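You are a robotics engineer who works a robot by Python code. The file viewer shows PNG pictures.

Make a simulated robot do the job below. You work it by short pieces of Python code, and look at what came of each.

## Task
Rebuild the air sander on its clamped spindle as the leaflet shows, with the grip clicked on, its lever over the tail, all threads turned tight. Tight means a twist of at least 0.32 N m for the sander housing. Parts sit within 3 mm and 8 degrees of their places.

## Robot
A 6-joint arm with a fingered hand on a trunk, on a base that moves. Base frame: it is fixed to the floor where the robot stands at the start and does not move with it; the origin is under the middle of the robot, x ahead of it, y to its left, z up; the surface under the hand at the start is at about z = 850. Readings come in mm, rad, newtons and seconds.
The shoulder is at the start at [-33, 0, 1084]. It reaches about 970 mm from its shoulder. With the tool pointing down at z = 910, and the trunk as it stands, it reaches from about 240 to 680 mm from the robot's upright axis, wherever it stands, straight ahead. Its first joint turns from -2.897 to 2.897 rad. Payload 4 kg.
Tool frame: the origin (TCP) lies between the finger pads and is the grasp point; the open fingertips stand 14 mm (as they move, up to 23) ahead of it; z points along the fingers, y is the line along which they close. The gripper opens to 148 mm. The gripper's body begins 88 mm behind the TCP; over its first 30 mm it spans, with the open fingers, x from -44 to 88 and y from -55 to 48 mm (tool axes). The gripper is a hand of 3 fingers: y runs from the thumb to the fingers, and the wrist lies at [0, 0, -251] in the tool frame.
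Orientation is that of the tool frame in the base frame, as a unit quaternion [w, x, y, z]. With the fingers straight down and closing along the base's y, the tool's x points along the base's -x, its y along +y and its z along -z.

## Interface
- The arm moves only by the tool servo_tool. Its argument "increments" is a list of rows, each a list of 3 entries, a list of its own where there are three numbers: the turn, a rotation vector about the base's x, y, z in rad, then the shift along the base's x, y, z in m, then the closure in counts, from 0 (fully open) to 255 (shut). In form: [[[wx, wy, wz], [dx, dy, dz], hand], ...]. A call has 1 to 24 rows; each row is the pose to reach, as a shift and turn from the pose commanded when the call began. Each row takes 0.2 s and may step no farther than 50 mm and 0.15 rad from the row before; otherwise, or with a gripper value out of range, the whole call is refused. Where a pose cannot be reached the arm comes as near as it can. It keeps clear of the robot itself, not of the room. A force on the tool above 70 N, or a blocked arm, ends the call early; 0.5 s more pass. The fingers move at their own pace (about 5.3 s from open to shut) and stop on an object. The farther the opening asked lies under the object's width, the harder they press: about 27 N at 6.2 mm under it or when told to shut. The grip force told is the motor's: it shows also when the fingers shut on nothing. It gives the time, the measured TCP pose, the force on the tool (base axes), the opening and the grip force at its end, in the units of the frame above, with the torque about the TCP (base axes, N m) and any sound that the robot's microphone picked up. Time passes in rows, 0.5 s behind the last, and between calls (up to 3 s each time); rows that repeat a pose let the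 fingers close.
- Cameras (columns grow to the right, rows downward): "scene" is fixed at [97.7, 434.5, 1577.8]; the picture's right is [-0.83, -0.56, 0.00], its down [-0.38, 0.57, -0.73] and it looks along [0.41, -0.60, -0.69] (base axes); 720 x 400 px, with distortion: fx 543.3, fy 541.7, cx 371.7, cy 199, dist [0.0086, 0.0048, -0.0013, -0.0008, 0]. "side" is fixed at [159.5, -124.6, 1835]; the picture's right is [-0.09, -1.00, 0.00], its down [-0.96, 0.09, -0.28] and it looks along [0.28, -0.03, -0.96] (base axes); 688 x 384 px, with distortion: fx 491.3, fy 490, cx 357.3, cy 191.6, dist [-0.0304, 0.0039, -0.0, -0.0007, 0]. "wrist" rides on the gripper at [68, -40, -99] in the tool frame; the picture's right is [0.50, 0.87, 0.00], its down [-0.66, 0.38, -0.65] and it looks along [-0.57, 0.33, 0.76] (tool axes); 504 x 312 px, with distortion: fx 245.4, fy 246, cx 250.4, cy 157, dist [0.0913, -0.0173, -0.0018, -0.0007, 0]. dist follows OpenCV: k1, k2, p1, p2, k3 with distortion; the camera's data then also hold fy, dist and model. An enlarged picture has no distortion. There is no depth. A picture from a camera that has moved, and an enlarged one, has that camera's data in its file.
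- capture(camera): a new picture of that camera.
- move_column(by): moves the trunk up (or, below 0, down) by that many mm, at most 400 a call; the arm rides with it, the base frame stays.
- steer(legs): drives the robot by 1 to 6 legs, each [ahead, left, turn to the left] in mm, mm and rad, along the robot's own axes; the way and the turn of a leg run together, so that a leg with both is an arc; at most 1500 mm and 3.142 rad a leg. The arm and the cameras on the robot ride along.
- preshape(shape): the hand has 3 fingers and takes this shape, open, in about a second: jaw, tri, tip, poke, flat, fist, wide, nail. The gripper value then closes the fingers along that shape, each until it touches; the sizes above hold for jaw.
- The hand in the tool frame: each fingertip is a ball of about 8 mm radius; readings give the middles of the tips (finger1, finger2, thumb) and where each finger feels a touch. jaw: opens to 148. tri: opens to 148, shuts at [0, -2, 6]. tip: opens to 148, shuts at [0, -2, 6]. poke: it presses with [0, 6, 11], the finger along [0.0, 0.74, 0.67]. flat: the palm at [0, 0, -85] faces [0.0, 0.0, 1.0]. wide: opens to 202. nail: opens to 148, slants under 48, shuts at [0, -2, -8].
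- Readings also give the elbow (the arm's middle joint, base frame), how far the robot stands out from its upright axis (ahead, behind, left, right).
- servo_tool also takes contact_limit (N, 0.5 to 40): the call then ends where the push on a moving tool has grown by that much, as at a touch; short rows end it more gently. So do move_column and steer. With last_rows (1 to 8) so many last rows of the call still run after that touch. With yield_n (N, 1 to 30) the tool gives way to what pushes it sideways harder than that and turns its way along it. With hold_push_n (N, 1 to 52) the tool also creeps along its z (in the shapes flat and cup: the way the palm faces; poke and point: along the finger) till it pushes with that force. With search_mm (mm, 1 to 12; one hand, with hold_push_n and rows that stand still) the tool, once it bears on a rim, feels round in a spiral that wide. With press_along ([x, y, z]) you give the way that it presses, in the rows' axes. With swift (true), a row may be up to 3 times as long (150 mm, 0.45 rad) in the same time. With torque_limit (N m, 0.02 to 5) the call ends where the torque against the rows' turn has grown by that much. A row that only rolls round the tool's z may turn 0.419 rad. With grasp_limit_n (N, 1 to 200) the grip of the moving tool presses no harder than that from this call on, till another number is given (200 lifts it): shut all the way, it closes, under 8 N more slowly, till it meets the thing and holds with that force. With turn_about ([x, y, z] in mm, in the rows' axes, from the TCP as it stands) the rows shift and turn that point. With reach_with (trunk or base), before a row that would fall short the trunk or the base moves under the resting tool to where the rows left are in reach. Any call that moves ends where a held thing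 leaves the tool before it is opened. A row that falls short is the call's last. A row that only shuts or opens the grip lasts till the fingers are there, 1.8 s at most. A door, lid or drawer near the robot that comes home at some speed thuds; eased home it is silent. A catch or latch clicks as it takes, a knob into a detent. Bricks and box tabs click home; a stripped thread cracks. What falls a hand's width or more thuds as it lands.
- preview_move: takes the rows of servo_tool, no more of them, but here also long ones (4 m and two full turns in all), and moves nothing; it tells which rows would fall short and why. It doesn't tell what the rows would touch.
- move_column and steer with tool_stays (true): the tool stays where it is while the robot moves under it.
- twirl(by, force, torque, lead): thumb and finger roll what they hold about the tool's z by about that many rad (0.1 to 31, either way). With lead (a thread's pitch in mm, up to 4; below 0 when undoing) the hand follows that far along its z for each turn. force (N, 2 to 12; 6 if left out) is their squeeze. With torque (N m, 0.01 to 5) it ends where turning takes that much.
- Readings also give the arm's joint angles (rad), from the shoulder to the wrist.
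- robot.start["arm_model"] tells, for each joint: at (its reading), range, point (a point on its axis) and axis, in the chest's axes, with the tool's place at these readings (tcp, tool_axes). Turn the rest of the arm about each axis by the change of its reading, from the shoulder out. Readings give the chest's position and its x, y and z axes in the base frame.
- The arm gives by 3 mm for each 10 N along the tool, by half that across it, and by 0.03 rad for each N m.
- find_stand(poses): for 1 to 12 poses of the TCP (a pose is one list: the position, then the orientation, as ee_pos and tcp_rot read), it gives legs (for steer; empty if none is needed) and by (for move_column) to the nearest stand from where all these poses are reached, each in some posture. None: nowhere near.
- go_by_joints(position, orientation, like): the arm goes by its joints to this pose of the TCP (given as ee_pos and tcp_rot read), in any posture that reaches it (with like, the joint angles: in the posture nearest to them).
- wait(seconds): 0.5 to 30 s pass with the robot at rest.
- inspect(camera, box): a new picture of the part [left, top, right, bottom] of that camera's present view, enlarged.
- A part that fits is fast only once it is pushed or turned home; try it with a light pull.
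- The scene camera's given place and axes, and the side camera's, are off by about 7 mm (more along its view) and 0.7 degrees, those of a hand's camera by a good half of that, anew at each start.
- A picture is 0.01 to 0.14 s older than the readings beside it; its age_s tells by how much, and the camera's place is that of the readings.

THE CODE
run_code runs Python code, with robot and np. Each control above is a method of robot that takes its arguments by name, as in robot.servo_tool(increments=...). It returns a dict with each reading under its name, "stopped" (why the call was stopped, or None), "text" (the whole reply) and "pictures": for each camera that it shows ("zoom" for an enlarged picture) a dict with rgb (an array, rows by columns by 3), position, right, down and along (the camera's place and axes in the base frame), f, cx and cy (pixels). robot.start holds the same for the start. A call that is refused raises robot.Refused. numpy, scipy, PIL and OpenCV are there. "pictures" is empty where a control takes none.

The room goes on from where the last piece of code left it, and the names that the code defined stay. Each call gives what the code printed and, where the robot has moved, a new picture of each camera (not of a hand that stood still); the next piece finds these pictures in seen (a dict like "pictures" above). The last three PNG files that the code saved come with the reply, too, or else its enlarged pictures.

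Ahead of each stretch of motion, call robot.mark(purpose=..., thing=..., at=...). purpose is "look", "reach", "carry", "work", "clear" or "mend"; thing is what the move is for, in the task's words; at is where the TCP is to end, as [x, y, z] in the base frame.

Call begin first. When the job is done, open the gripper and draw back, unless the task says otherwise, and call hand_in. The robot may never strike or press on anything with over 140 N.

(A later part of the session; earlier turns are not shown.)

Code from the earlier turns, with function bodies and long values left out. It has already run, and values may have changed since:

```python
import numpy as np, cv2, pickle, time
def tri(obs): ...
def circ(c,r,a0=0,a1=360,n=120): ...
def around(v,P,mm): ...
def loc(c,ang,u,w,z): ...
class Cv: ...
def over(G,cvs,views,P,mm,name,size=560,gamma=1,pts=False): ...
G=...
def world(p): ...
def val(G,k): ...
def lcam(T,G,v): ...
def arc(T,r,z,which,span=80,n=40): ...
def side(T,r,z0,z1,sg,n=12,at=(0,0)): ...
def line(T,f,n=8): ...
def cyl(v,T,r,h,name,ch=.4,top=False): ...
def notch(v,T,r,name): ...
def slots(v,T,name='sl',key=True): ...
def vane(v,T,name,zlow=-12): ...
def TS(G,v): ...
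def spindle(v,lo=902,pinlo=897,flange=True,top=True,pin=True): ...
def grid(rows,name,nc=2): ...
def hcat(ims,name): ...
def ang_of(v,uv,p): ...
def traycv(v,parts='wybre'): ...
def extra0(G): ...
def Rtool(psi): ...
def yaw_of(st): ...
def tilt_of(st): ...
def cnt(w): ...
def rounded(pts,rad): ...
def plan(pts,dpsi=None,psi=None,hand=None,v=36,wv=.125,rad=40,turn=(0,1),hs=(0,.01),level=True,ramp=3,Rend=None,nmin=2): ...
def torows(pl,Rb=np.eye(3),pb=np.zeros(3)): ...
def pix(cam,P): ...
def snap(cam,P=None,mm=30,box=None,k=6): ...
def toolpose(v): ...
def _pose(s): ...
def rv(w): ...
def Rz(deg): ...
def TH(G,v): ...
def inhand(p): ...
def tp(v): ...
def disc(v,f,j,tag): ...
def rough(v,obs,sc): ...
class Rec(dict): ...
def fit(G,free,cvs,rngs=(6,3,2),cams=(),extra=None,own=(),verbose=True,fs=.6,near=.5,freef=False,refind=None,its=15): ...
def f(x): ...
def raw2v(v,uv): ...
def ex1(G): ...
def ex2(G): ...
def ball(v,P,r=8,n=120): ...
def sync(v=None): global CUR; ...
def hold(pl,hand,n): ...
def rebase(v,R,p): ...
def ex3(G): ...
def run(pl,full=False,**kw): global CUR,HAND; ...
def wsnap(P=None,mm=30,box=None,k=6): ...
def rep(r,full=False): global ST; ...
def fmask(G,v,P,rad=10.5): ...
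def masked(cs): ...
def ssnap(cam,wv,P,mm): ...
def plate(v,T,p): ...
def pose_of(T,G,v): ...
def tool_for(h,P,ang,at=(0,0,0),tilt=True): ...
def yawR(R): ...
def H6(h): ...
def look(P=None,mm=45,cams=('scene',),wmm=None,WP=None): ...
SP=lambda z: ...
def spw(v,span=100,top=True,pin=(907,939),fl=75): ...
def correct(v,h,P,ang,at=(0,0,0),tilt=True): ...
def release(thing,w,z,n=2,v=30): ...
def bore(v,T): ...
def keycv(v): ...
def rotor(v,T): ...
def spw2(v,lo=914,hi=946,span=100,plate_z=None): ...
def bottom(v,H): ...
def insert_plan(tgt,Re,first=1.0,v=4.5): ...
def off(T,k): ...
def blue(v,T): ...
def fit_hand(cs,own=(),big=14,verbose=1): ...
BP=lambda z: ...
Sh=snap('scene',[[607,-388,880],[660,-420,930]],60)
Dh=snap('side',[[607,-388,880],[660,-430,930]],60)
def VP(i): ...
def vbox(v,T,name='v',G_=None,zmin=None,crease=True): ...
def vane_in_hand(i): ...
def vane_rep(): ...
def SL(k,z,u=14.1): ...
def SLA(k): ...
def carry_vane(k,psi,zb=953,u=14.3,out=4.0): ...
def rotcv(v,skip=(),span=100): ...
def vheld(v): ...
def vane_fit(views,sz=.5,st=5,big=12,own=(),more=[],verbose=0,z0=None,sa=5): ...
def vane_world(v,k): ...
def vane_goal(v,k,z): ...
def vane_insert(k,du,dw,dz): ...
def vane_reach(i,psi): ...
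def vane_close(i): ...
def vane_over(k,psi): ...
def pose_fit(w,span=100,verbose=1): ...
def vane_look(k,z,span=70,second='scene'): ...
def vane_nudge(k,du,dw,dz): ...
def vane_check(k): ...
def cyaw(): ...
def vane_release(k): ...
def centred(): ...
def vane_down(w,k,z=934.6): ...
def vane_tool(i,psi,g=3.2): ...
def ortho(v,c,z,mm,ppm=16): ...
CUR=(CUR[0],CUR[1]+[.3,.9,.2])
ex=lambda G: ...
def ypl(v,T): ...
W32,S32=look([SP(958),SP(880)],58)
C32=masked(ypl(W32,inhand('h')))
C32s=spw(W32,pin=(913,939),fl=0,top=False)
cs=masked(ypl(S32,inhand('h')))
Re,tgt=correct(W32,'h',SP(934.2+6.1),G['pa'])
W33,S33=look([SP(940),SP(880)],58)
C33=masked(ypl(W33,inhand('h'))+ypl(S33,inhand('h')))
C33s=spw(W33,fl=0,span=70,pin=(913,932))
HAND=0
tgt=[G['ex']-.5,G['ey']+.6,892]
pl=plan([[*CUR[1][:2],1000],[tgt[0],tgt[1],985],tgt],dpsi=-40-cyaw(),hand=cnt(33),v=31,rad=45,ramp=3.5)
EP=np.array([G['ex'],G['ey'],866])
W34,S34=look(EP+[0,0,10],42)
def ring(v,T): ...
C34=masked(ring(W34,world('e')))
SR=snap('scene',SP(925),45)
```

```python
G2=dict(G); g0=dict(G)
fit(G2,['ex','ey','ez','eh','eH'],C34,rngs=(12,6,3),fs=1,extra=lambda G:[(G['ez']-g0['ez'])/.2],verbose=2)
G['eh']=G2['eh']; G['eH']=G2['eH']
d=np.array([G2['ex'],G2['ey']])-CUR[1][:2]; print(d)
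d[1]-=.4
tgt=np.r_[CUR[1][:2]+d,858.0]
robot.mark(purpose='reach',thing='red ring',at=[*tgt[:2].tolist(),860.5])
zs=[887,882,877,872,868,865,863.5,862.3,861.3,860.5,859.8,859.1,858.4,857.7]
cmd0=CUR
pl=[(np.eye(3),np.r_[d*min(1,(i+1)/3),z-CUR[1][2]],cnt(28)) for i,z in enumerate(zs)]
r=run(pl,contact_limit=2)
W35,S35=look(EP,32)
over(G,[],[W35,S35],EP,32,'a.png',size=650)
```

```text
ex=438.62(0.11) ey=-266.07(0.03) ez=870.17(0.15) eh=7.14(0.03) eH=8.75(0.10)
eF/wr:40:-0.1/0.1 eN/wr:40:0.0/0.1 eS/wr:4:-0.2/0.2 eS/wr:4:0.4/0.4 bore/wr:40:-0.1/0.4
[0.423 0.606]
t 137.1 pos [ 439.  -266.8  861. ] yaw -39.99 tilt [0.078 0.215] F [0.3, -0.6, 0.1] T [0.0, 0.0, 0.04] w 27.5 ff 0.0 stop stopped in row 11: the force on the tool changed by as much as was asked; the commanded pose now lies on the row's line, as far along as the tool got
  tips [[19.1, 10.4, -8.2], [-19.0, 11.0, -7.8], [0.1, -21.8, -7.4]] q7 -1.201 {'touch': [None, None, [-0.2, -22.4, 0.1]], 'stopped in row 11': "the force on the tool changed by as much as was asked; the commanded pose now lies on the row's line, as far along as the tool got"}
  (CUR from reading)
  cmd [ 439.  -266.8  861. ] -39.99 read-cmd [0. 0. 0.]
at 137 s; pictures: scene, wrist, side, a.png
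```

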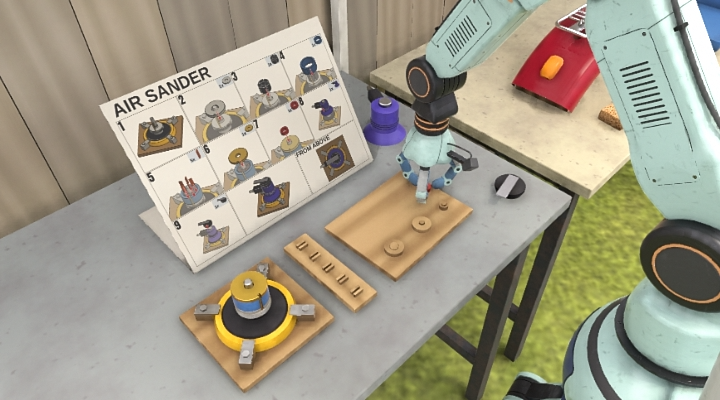

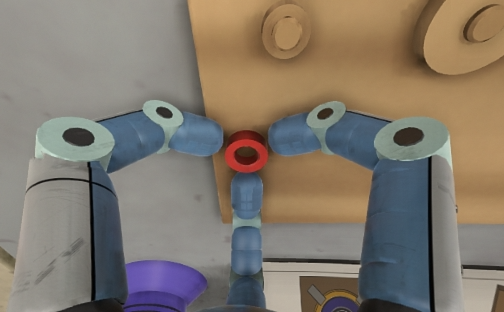

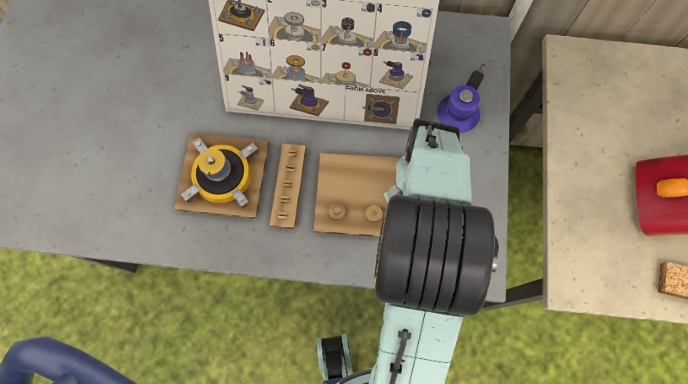

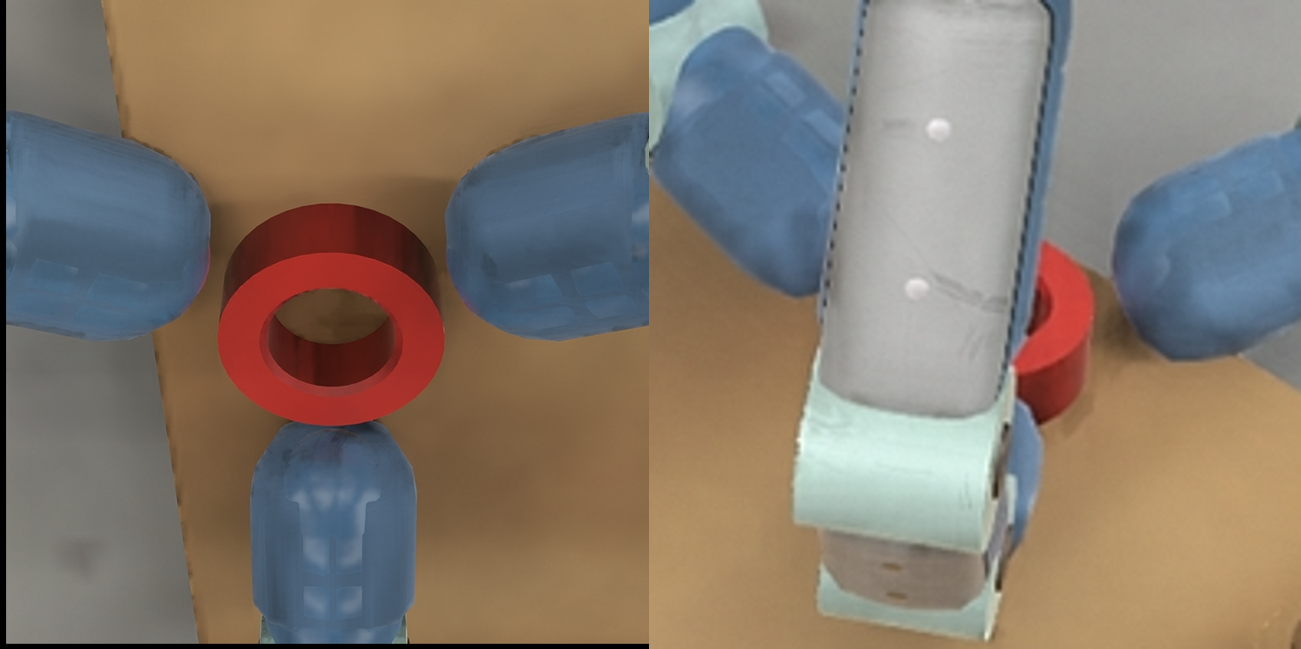

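```python
xy=tgt[:2].copy(); Rc=cmd0[0]
robot.mark(purpose='reach',thing='red ring',at=[*xy.tolist(),860])
r=run(hold([],cnt(28),1)+hold([],255,2),grasp_limit_n=5,hold_push_n=3)
CUR=(Rc,np.r_[xy,r['ee_pos'][2]])
W36,S36=look(EP,32)
G.update(hx=0,hy=0,hz=870.2-CUR[1][2],ha=0,htx=0,hty=0)
C36=masked(ring(W36,inhand('h'))); fit_hand(C36,verbose=2)
over(G,C36,[W36,S36],EP,25,'a.png',size=650)
```

```text
t 138.5 pos [ 439.4 -265.9  861.5] yaw -39.99 tilt [0.078 0.215] F [0.7, -0.4, 1.0] T [-0.02, -0.02, 0.01] w 19.9 ff 4.6 stop None
  tips [[14.0, 8.1, -9.4], [-14.6, 9.1, -9.0], [0.1, -17.7, -9.4]] q7 -1.201 {'mean force': [0.14, 0.08, 2.09], 'touch': [[9.1, 5.2, -8.3], [-10.8, 5.0, -8.1], [-1.7, -12.1, -7.9]]}
  (CUR from reading)
  cmd [ 439.4 -265.9  861.5] -39.99 read-cmd [0. 0. 0.]
hx=-0.08(0.11) hy=-0.72(0.07) hz=9.34(0.16) ha=0.00(2.00) htx=0.59(0.33) hty=0.30(0.27)
eF/wr:11:-0.0/0.1 eN/wr:17:-0.0/0.1 bore/wr:21:0.1/0.3
at 139 s; pictures: scene, wrist, side, a.png
```

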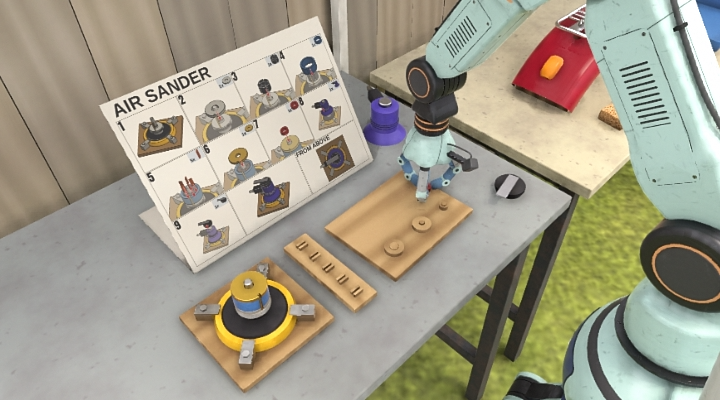

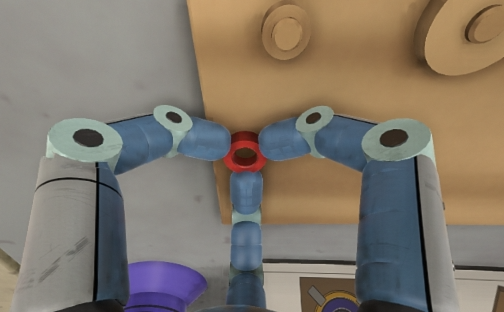

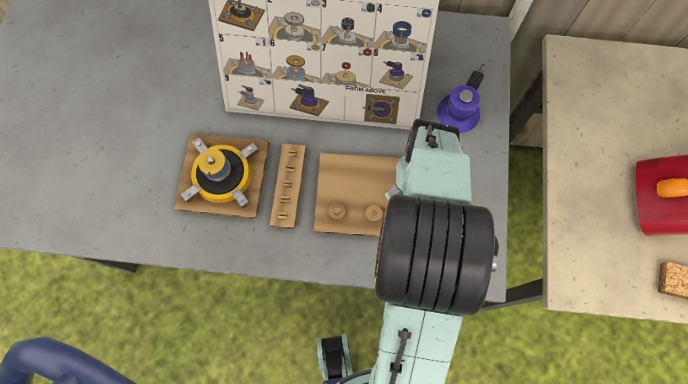

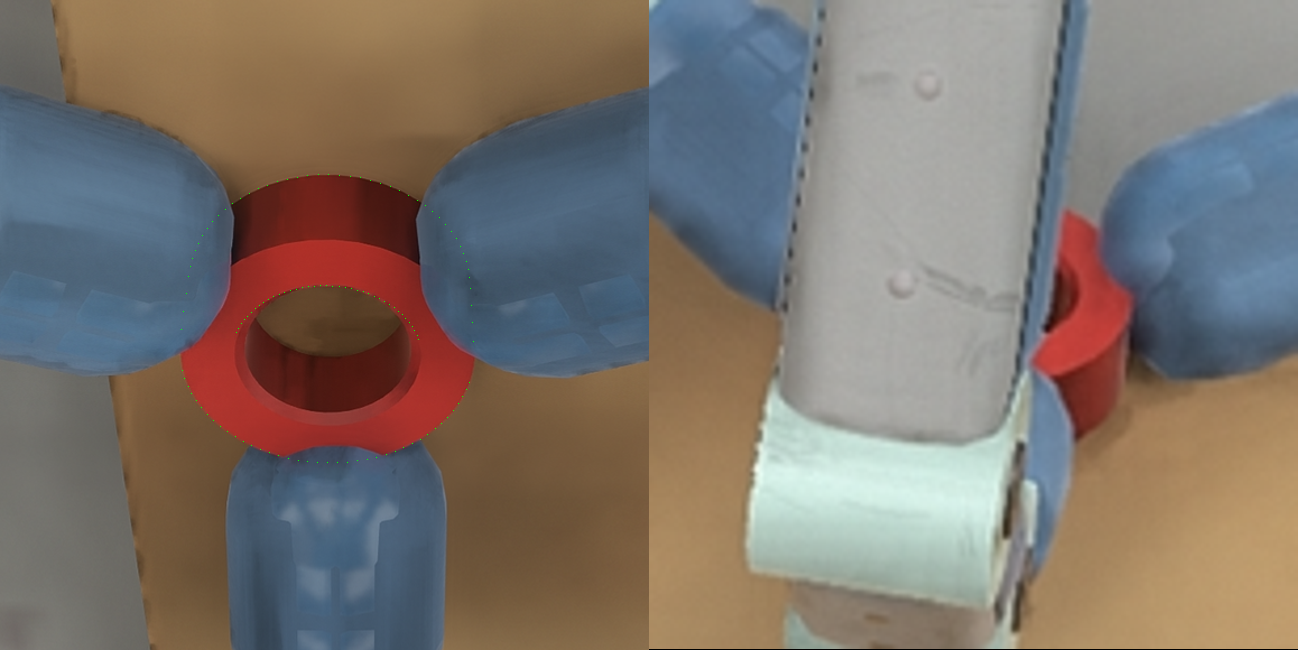

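```python
CUR=(CUR[0],np.r_[CUR[1][:2],870.2-G['hz']-.3])
robot.mark(purpose='carry',thing='red ring',at=[G['sx'],G['sy'],952])
run([(np.eye(3),np.array([0,0,z]),255) for z in (4,11,19)])
W36,S36=look(CUR[1]+[0,0,5],32)
C36=masked(ring(W36,inhand('h'))); fit_hand(C36,verbose=2)
over(G,C36,[W36,S36],CUR[1]+[0,0,5],25,'a.png',size=500)
```

```text
t 139.6 pos [ 438.9 -265.7  880.3] yaw -40.24 tilt [0.039 0.108] F [0.5, 0.6, -0.1] T [-0.01, 0.02, -0.02] w 19.8 ff 4.4 stop None
  tips [[14.0, 8.1, -9.4], [-14.6, 9.1, -9.0], [0.1, -17.7, -9.4]] q7 -1.196 {'touch': [[9.2, 5.0, -9.7], [-9.6, 5.6, -9.0], [-0.8, -11.8, -9.2]]}
  cmd [ 438.622 -266.475  879.563] -40.00 read-cmd [0.278 0.775 0.737]
hx=-0.02(0.11) hy=-0.51(0.07) hz=9.29(0.16) ha=0.00(2.00) htx=-0.54(0.36) hty=0.75(0.28)
eF/wr:11:0.1/0.1 eN/wr:17:-0.1/0.1 bore/wr:21:-0.1/0.4
at 140 s; pictures: scene, wrist, side, a.png
```

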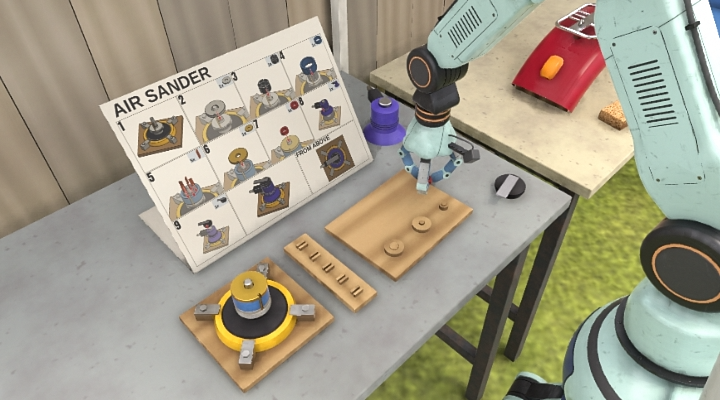

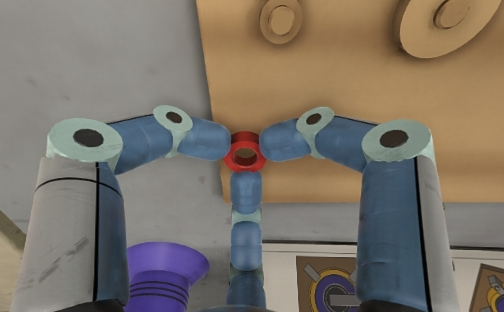

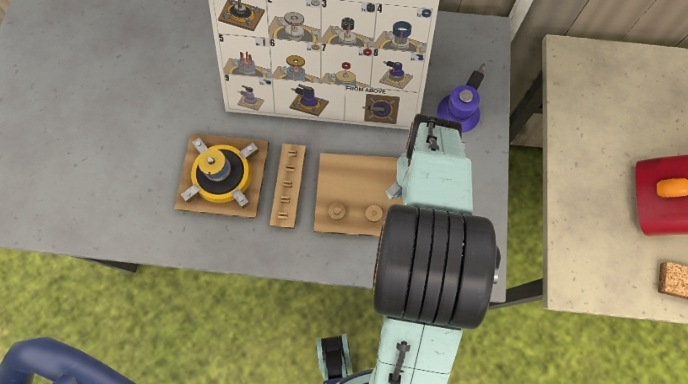

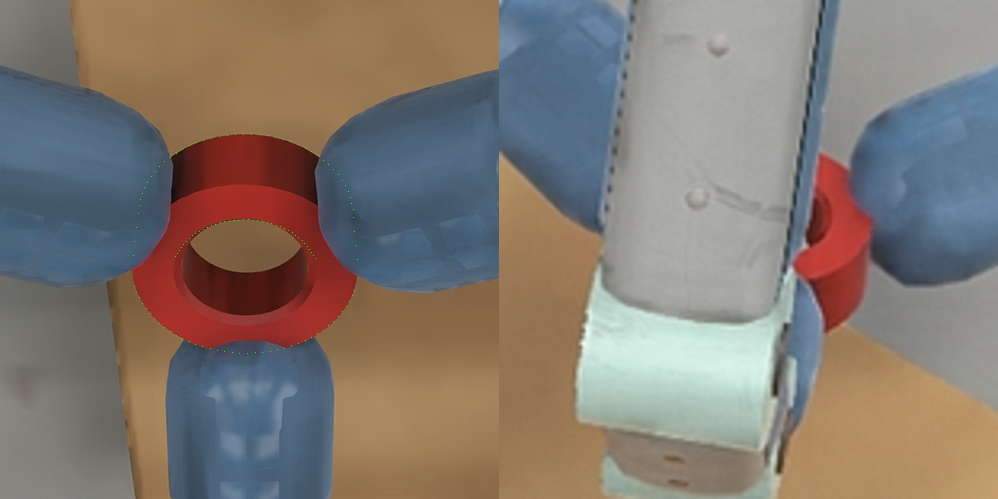

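```python
Re,tgt=tool_for('h',SP(952+8.75),cyaw(),tilt=False); print(tgt,yawR(Re))
pl=plan([[*CUR[1][:2],930],[tgt[0]-15,tgt[1]-80,985],[tgt[0],tgt[1],985],tgt],psi=yawR(Re),Rend=Re,v=30,rad=45,ramp=4.5)
robot.mark(purpose='carry',thing='red ring',at=tgt.tolist())
run(pl)
W37,S37=look([SP(958),SP(880)],58)
C37=masked(ring(W37,inhand('h'))); C37s=spw(W37,pin=(913,932),fl=0,top=False)+masked(notch(W37,world('Y'),'PR','y'))
W37.sig=np.array([.002]*3+[1,1,.6])
fit_hand(C37,verbose=2,big=8); fit(G,[],C37s,rngs=(10,5,3),own=[W37],fs=1,verbose=2)
print(pose_of(inhand('h'),G,W37)-np.r_[SP(0),0,0,0])
cs=masked(ring(S37,inhand('h')))
over(G,C37+C37s+cs,[W37,S37],SP(948),35,'a.png',size=700)
```

```text
[512.484 129.191 951.458] -40.0000000122358
t 143.9 pos [514.  129.5 951.8] yaw -40.24 tilt [0.039 0.108] F [-0.9, -0.4, 0.2] T [0.02, 0.03, -0.01] w 19.7 ff 5.0 stop None
  tips [[15.0, 7.4, -9.2], [-15.3, 8.3, -8.5], [0.1, -17.7, -9.4]] q7 -0.307 {'touch': [[8.8, 3.9, -9.2], [-9.8, 3.8, -9.6], [-0.5, -11.1, -9.0]]}
  cmd [512.484 129.191 951.458] -40.00 read-cmd [1.516 0.309 0.342]
hx=-0.03(0.11) hy=-0.84(0.07) hz=9.15(0.16) ha=0.00(2.00) htx=0.54(0.34) hty=0.53(0.26)
eF/wr:13:0.0/0.1 eN/wr:16:-0.0/0.2 bore/wr:21:-0.0/0.2
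 own [6.299 1.406 3.615 0.886 0.625 0.555] tool [513.371 129.816 952.013 -39.792   0.361   0.081]
blk/wr:71:0.0/0.3 pin/wr:14:1.2/1.2 pin/wr:10:-2.0/2.0 yn/wr:1:-4.4/4.4 ynb/wr:4:-0.4/0.4
[  0.682   0.326 961.163 -39.788   1.121   0.144]
at 144 s; pictures: scene, wrist, side, a.png
```

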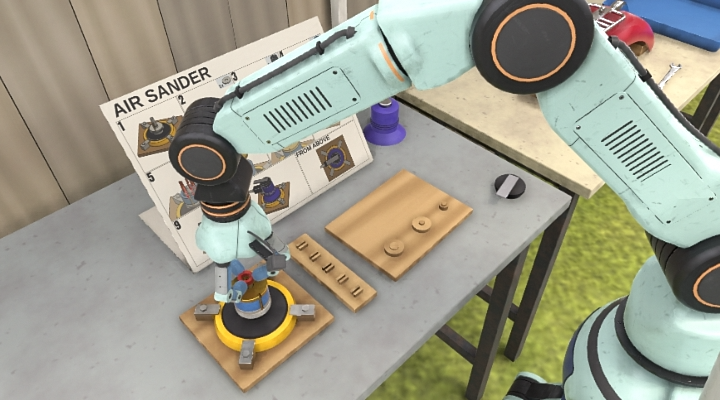

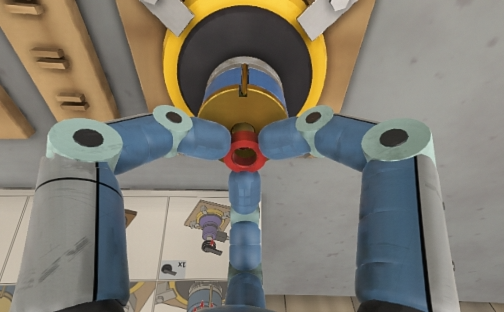

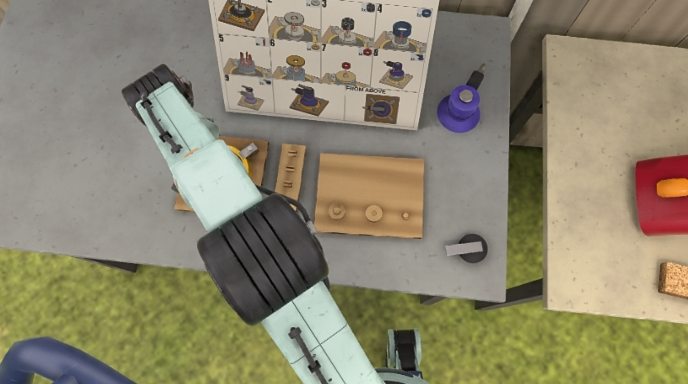

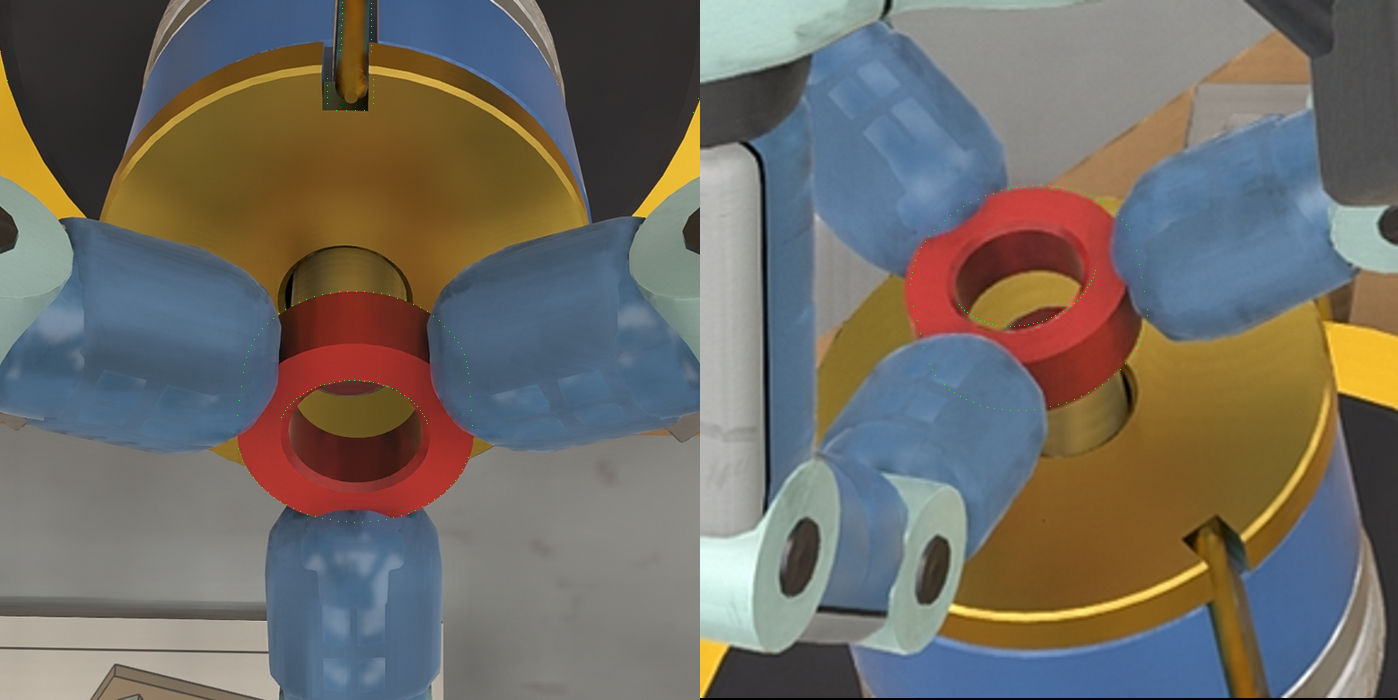

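```python
tgt=CUR[1]+[-.6,-.5,-12.3]
robot.mark(purpose='carry',thing='red ring',at=tgt.tolist())
cmd0=CUR
r=run(insert_plan(tgt,rv([-.008,0,0])@CUR[0],v=2.4),contact_limit=3)
W38,S38=look([SP(945),SP(880)],58)
C38=masked(ring(W38,inhand('h'))+ring(S38,inhand('h'))); C38s=spw(W38,fl=0,span=70,pin=(913,932))
W38.sig=W37.sig
fit_hand(C38+C38s,own=[W38],big=8); print(pose_of(inhand('h'),G,W38))
over(G,C38+C38s,[W38,S38],SP(942),32,'a.png',size=650)
```

```text
t 145.6 pos [513.2 129.3 940. ] yaw -40.13 tilt [-0.402 -0.097] F [0.6, 0.1, 1.7] T [0.02, 0.02, 0.0] w 19.8 ff 5.2 stop None
  tips [[15.0, 7.4, -9.2], [-15.3, 8.3, -8.5], [0.1, -17.7, -9.4]] q7 -0.297 {'touch': [[9.4, 5.3, -9.3], [-10.4, 3.9, -8.7], [-1.3, -11.1, -9.4]]}
  cmd [511.884 128.691 939.158] -40.00 read-cmd [1.316 0.609 0.842]
hx=-0.28(0.10) hy=-0.70(0.06) hz=9.94(0.14) ha=0.00(2.00) htx=-0.61(0.36) hty=0.17(0.27)
 own [ 3.118 -0.512  0.437  0.688  0.194  0.732] tool [512.572 128.885 939.89  -39.975  -0.28   -0.029]
[511.901 128.576 949.829 -39.976  -0.637   0.492]
at 146 s; pictures: scene, wrist, side, a.png
```

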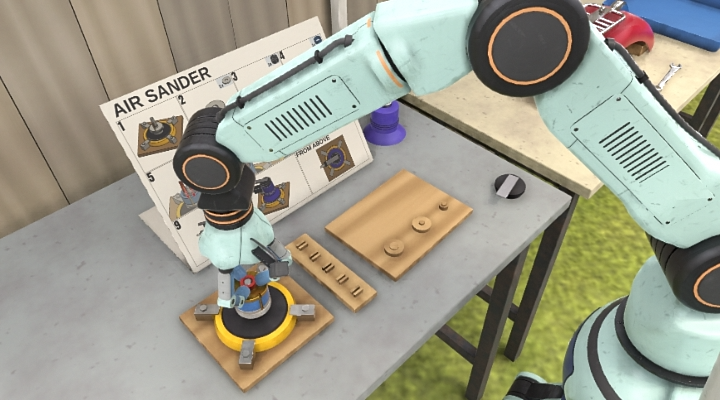

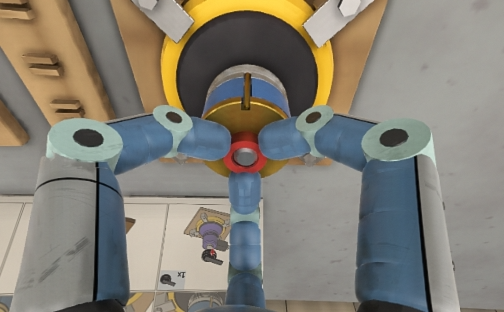

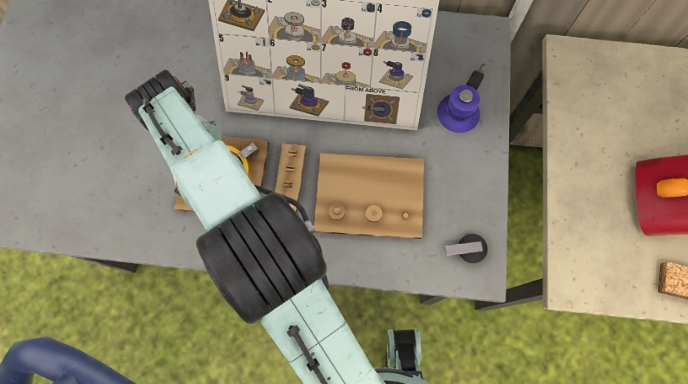

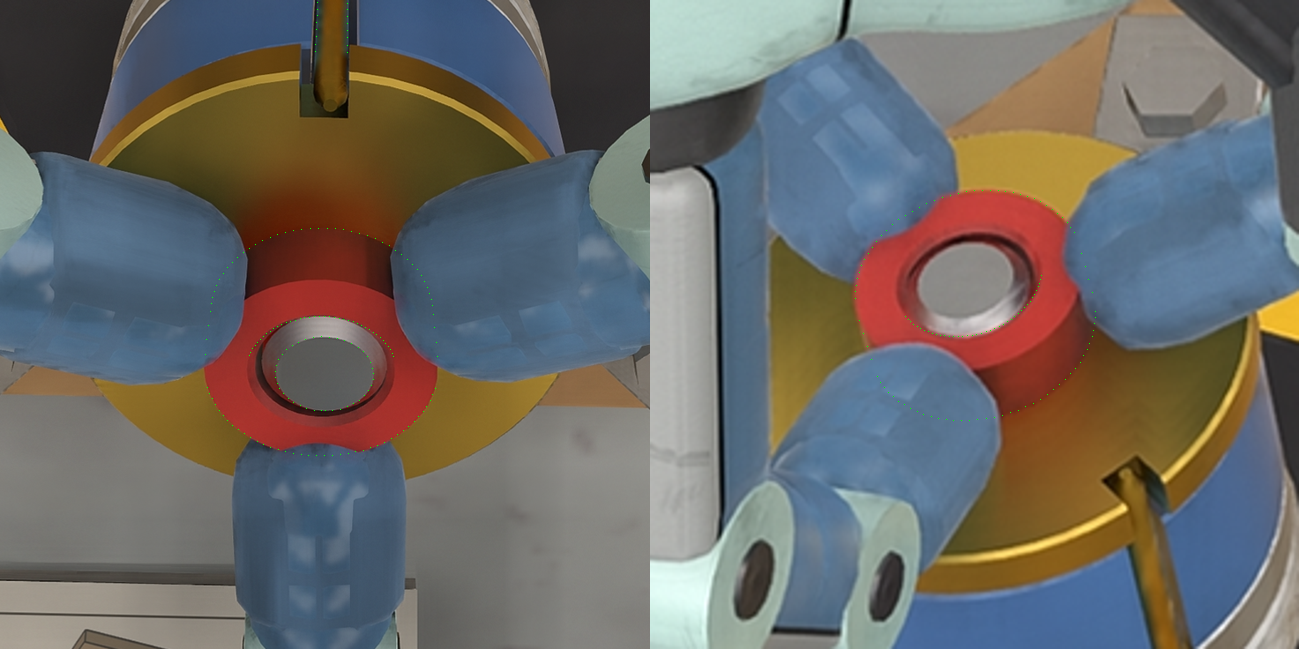

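```python
CUR=(CUR[0],CUR[1]+[.6,.3,.5])
tgt=[*CUR[1][:2],985.]; robot.mark(purpose='clear',thing='red ring',at=[float(a) for a in tgt])
run([(np.eye(3),np.array([0,0,0.]),cnt(60)),(np.eye(3),np.array([0,0,1.]),cnt(60))]+plan([tgt],hand=cnt(60),v=20,ramp=2,hs=(-1,0)))
W39,S39=look([SP(945),SP(880)],58); W39.sig=W37.sig
G.update(Ex=G['sx'],Ey=G['sy'],Ez=949)
C39=masked(ring(W39,world('E'))+ring(S39,world('E'))+ypl(W39,world('Y'))[:-1]); C39s=spw(W39,fl=0,span=100,pin=(913,932))
fit(G,[],C39s,own=[W39],rngs=(10,5,3),fs=1)
fit(G,['Ex','Ey','Ez','Yx','Yy','Yz','Ya'],C39+C39s,own=[W39],rngs=(8,5,3),fs=1)
over(G,C39,[W39,S39],SP(942),32,'a.png',size=650)
G.update(Hx=607,Hy=-388,Hz=853.5)
cv=[Cv(v,(lambda G,v,r=r,z=z:circ([G['Hx'],G['Hy'],G['Hz']+z],r,n=200))) for v in (Sh,Dh) for r,z in [(48,0),(31,22),(31,80),(14,92)]]
over(G,cv,[Sh,Dh],[622,-395,900],90,'b.png',size=900)
```

```text
t 148.5 pos [513.1 128.8 984.9] yaw -40.13 tilt [ 0. -0.] F [-0.7, 0.1, -0.2] T [0.01, -0.03, 0.0] w 60.8 ff 0.1 stop None
  tips [[33.6, 18.8, -1.0], [-32.3, 18.6, -0.2], [0.3, -37.9, -1.1]] q7 -0.311 {}
  cmd [512.484 128.991 985.   ] -40.00 read-cmd [ 0.616 -0.191 -0.1  ]
 own [ 2.512  0.593 -2.553  0.186 -0.072 -0.041] tool [512.671 128.919 984.959 -40.145   0.144   0.034]
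Ex=511.91(0.06) Ey=128.54(0.03) Ez=949.84(0.10) Yx=511.48(0.07) Yy=129.18(0.03) Yz=940.37(0.14) Ya=168.62(0.11)
 own [ 2.282  0.797 -2.173  0.221 -0.048 -0.118] tool [512.706 128.943 984.882 -40.124   0.131   0.046]
at 148 s; pictures: scene, wrist, side, a.png, b.png
```

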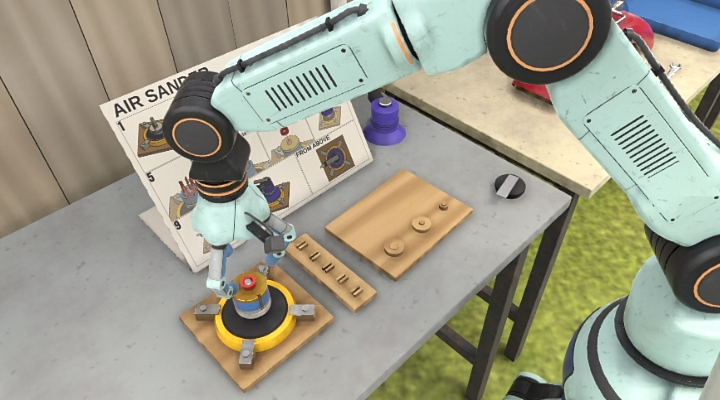

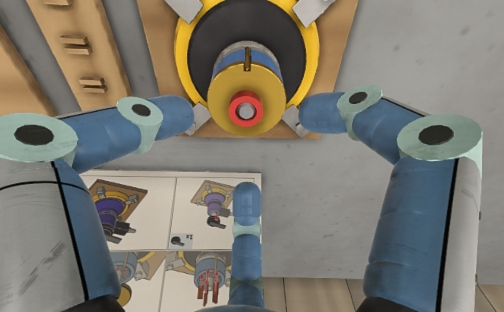

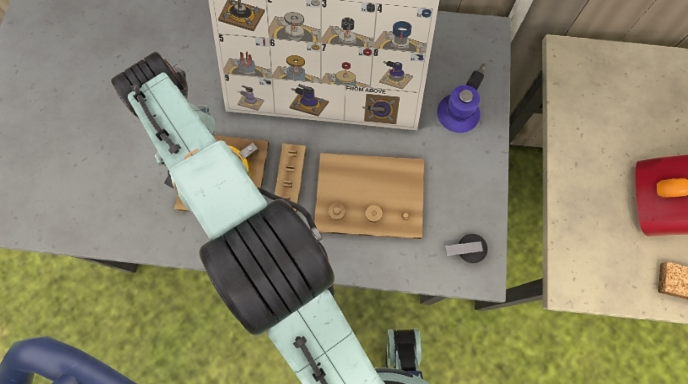

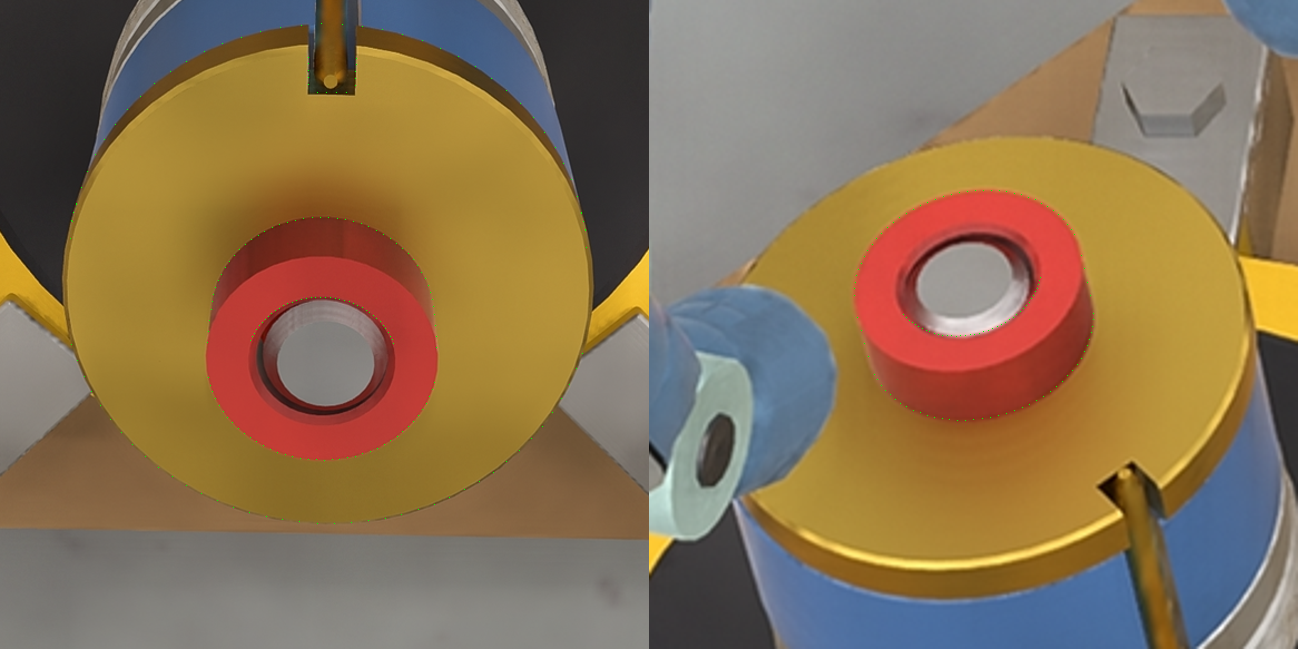

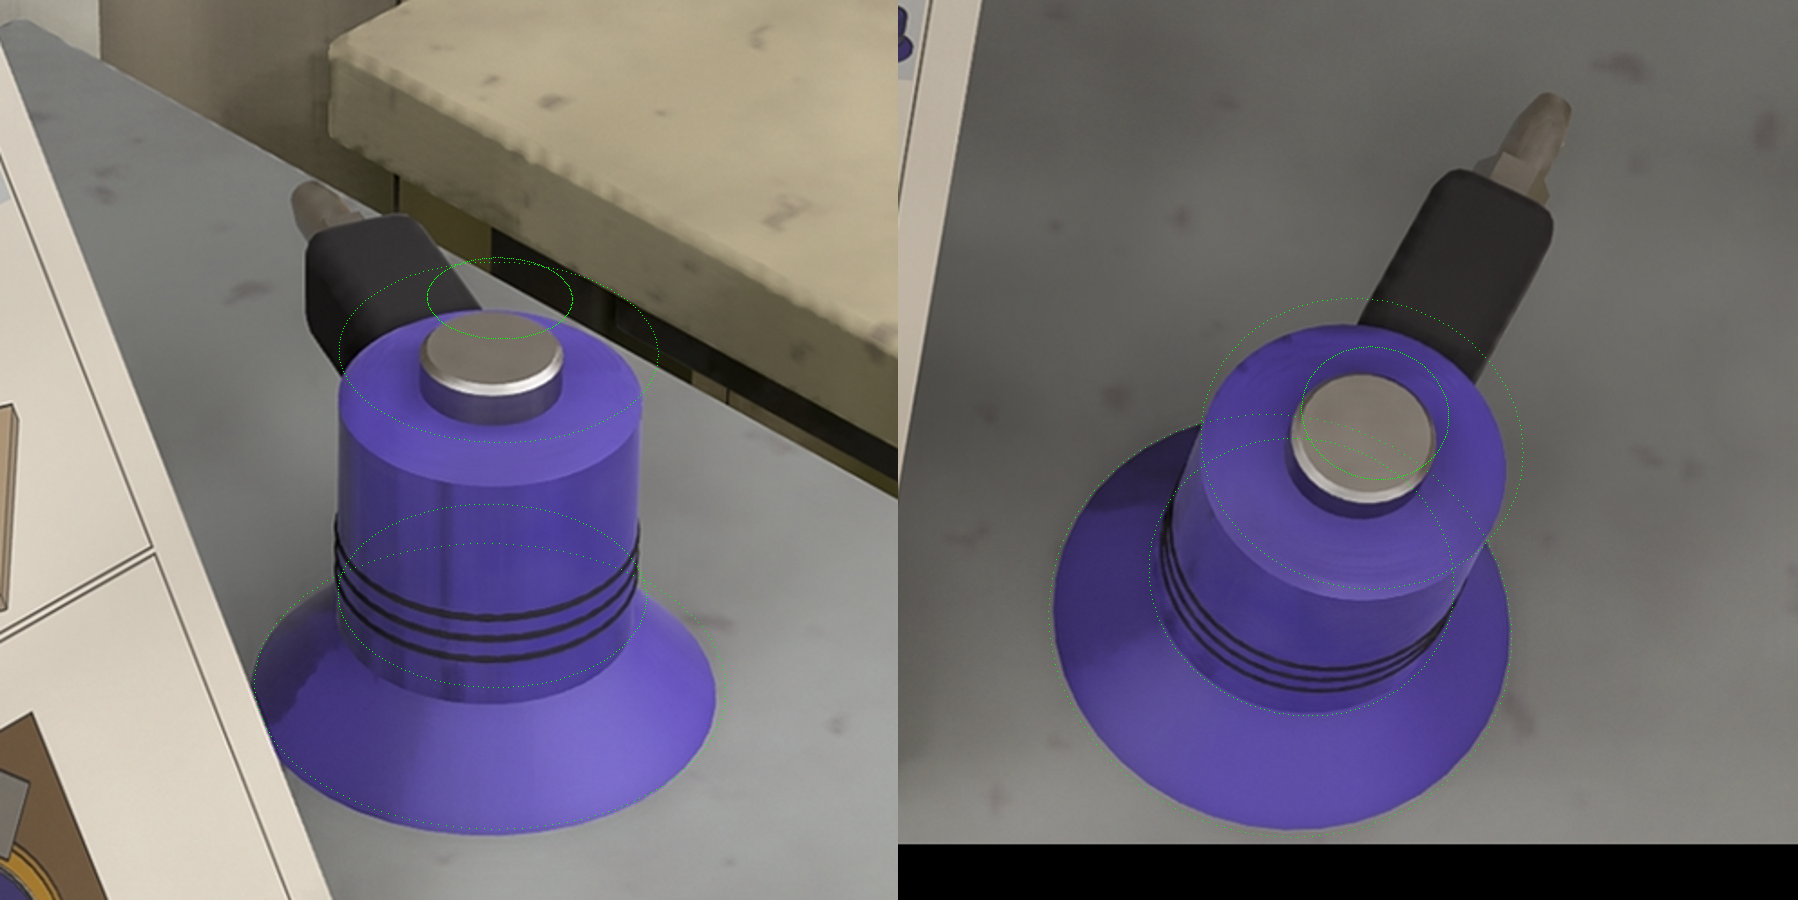

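```python
tgt=SP(953.0)
robot.mark(purpose='work',thing='red ring',at=SP(948).tolist())
pl=plan([tgt],hand=cnt(6),v=3.8,ramp=2); print(len(pl))
run(pl)
cmd0=CUR
r=run([(np.eye(3),np.array([0,0,-z]),HAND) for z in np.arange(1,11.1,1)],contact_limit=14)
W40,S40=look([SP(945)],40)
over(G,ring(S40,world('E')),[W40,S40],SP(945),28,'a.png',size=650)
```

```text
11
t 151.0 pos [511.9 129.4 953.4] yaw -40.13 tilt [ 0. -0.] F [0.3, 0.0, 0.4] T [0.0, -0.03, 0.02] w 5.4 ff 0.1 stop None
  tips [[9.0, 5.0, -7.2], [-9.2, 5.0, -8.4], [-0.4, -11.1, -7.8]] q7 -0.305 {}
  cmd [512.14  128.808 953.   ] -40.00 read-cmd [-0.24   0.592  0.4  ]
t 153.7 pos [512.6 129.  947.5] yaw -40.13 tilt [ 0.284 -0.226] F [-1.0, 0.4, 13.8] T [-0.01, 0.03, 0.02] w 7.4 ff 0.0 stop None
  tips [[8.7, 4.9, -8.9], [-8.7, 4.9, -10.2], [0.3, -10.7, -8.7]] q7 -0.305 {'touch': [[9.3, 4.5, -0.8], [-4.1, 1.5, -1.9], [0.0, -9.4, -0.8]], 'heard': 'snap'}
  cmd [512.14  128.808 942.   ] -40.00 read-cmd [0.46  0.192 5.5  ]
at 154 s; pictures: scene, wrist, side, a.png
```

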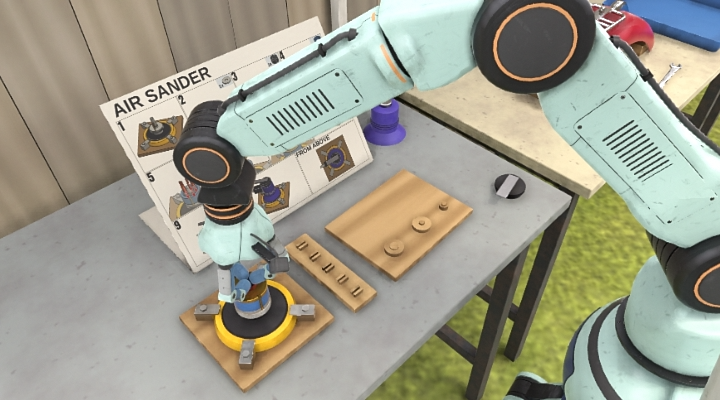

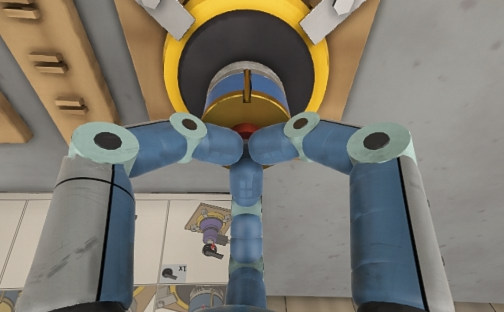

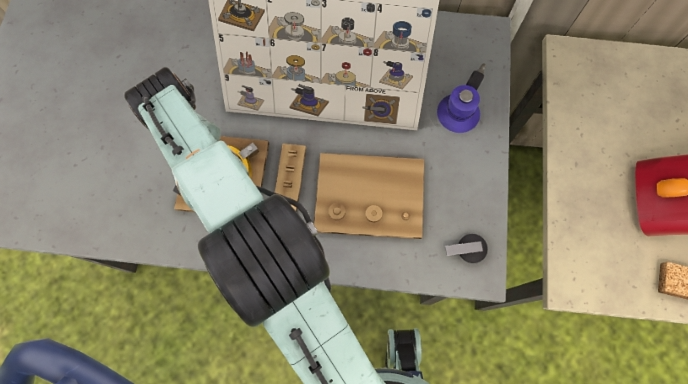

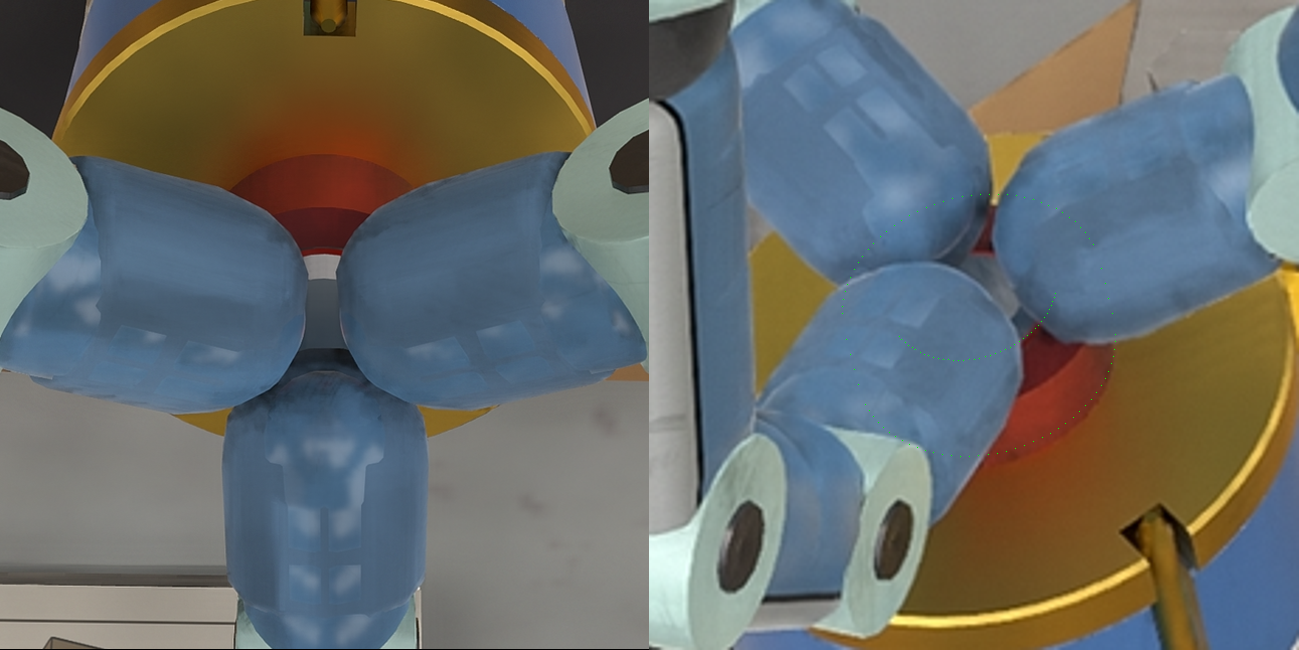

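```python
tgt=SP(990); robot.mark(purpose='clear',thing='red ring',at=tgt.tolist())
run(plan([tgt],hand=cnt(40),v=18,ramp=2,hs=(.15,.2)))
rep(robot.preshape(shape='jaw')); HAND=0
W39,S39=look([SP(945),SP(880)],58); W39.sig=W37.sig
G.update(Ez=948.4)
C39=masked(ring(W39,world('E'))+ring(S39,world('E'))+ypl(W39,world('Y'))[:-1]+ypl(S39,world('Y'))[:-1]); C39s=spw(W39,fl=0,span=100,pin=(913,932))
fit(G,[],C39s,own=[W39],rngs=(10,5,3),fs=1)
fit(G,['Ex','Ey','Ez','Yx','Yy','Yz','Ya'],C39+C39s,own=[W39],rngs=(6,4,3),fs=1)
over(G,C39,[W39,S39],SP(935),36,'a.png',size=650)
G.update(Hx=606.3,Hy=-387,Hz=923.5,Ha=-33,hr=30,hH=70,hsk=47.3,hzs=-50,hpr=14,hpz=9)
def housing(v,T,skirt=True):
    o=[Cv(v,arc(T,'hr',0,'far',90),name='topF'),Cv(v,arc(T,'hr',0,'near',85),name='topN',thr=1.2),
       Cv(v,arc(T,'hpr',0,'near',75,30),name='postB',thr=1.5),Cv(v,arc(T,'hpt','hpz','far',70,30),name='postT')]
    o+=[Cv(v,side(T,'hr',-2,-25,s),name='hs') for s in (1,-1)]
    if skirt: o+=[Cv(v,arc(T,'hsk',lambda G:-G['hH'],'near',100,60),name='skirt'),Cv(v,arc(T,'hr','hzs','near',70),name='neck',thr=1.5)]
    return o
def frompic(v,P,mm,size,uv):
    b=[int(a) for a in around(v,P,mm)]; bb=around(v,P,mm); return np.array(b[:2])+(np.array(uv)+.5)*(bb[2]-bb[0])/size-.5
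c0=[622,-395,900]
print('post',tri([(Sh,frompic(Sh,c0,90,900,(491,350))),(Dh,frompic(Dh,c0,90,900,(1364-898,433)))]))
print('tip',tri([(Sh,frompic(Sh,c0,90,900,(306,195))),(Dh,frompic(Dh,c0,90,900,(1555-898,100)))]))
print('tail top end',tri([(Sh,frompic(Sh,c0,90,900,(360,222))),(Dh,frompic(Dh,c0,90,900,(1503-898,187)))]))
P=tri([(Sh,frompic(Sh,c0,90,900,(491,398))),(Dh,frompic(Dh,c0,90,900,(1352-898,462)))])[0]; print(P)
G.update(Hx=P[0],Hy=P[1],Hz=P[2],hpt=12.8,hH=P[2]-853.5,hzs=874-P[2])
CH=housing(Sh,world('H'))+housing(Dh,world('H'))
fit(G,['Hx','Hy','Hz','hr','hH','hsk','hzs','hpr','hpz','hpt'],CH,rngs=(6,4,2.5),verbose=2)
over(G,CH,[Sh,Dh],c0,90,'b.png',size=800)
```

```text
t 155.2 pos [510.9 129.2 990.2] yaw -39.99 tilt [0.147 0.068] F [0.2, 0.7, -0.4] T [0.01, -0.05, 0.01] w 40.4 ff 0.1 stop None
  tips [[24.0, 14.6, -7.9], [-24.7, 14.5, -7.9], [-0.2, -27.4, -8.0]] q7 -0.311 {}
  cmd [512.14  128.808 990.   ] -40.00 read-cmd [-1.24   0.392  0.2  ]
t 156.1 pos [510.8 129.1 990.1] yaw -39.99 tilt [0.147 0.068] F [0.0, -1.0, 0.2] T [-0.01, 0.0, -0.01] w 141.9 ff 0.1 stop None
  tips [[69.2, 39.9, 7.0], [-68.4, 38.9, 6.9], [-0.2, -80.1, 6.0]] q7 -0.311 {}
 own [ 2.436  0.865 -0.818 -0.317 -0.027  0.408] tool [511.823 128.781 990.408 -40.046   0.14    0.05 ]
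Ex=512.03(0.06) Ey=128.87(0.03) Ez=948.70(0.10) Yx=511.62(0.05) Yy=129.16(0.03) Yz=940.02(0.10) Ya=168.70(0.10)
 own [ 2.24   1.534 -0.729 -0.226 -0.005  0.29 ] tool [511.913 128.803 990.29  -40.041   0.128   0.088]
post (array([ 609.546, -389.139,  932.108]), [0.09841300755852474, 0.09841300755885965])
tip (array([ 691.485, -446.358,  908.212]), [0.13921112484224635, 0.13921112484250217])
tail top end (array([ 666.399, -428.729,  919.944]), [0.1948195964921808, 0.19481959649215053])
[ 609.101 -389.022  921.15 ]
Hx=609.31(0.05) Hy=-389.19(0.05) Hz=921.10(0.09) hr=29.87(0.03) hH=71.41(0.13) hsk=47.41(0.06) hzs=-42.19(0.10) hpr=12.42(0.10) hpz=11.47(0.23) hpt=12.59(0.14)
topF/sc:37:-0.4/0.4 topN/sc:40:-0.1/0.2 postB/sc:12:1.9/1.9 postT/sc:29:-0.2/0.5 hs/sc:12:-0.8/0.8 hs/sc:12:0.2/0.2 skirt/sc:57:-0.2/0.2 neck/sc:40:0.2/0.2 topF/si:40:0.2/0.2 topN/si:39:0.1/0.2 postB/si:27:-0.2/0.5 postT/si:30:0.0/0.0 hs/si:12:0.3/0.3 hs/si:12:-0.0/0.2 skirt/si:60:0.2/0.3 neck/si:40:-0.5/0.5
at 156 s; pictures: scene, wrist, side, a.png, b.png
```

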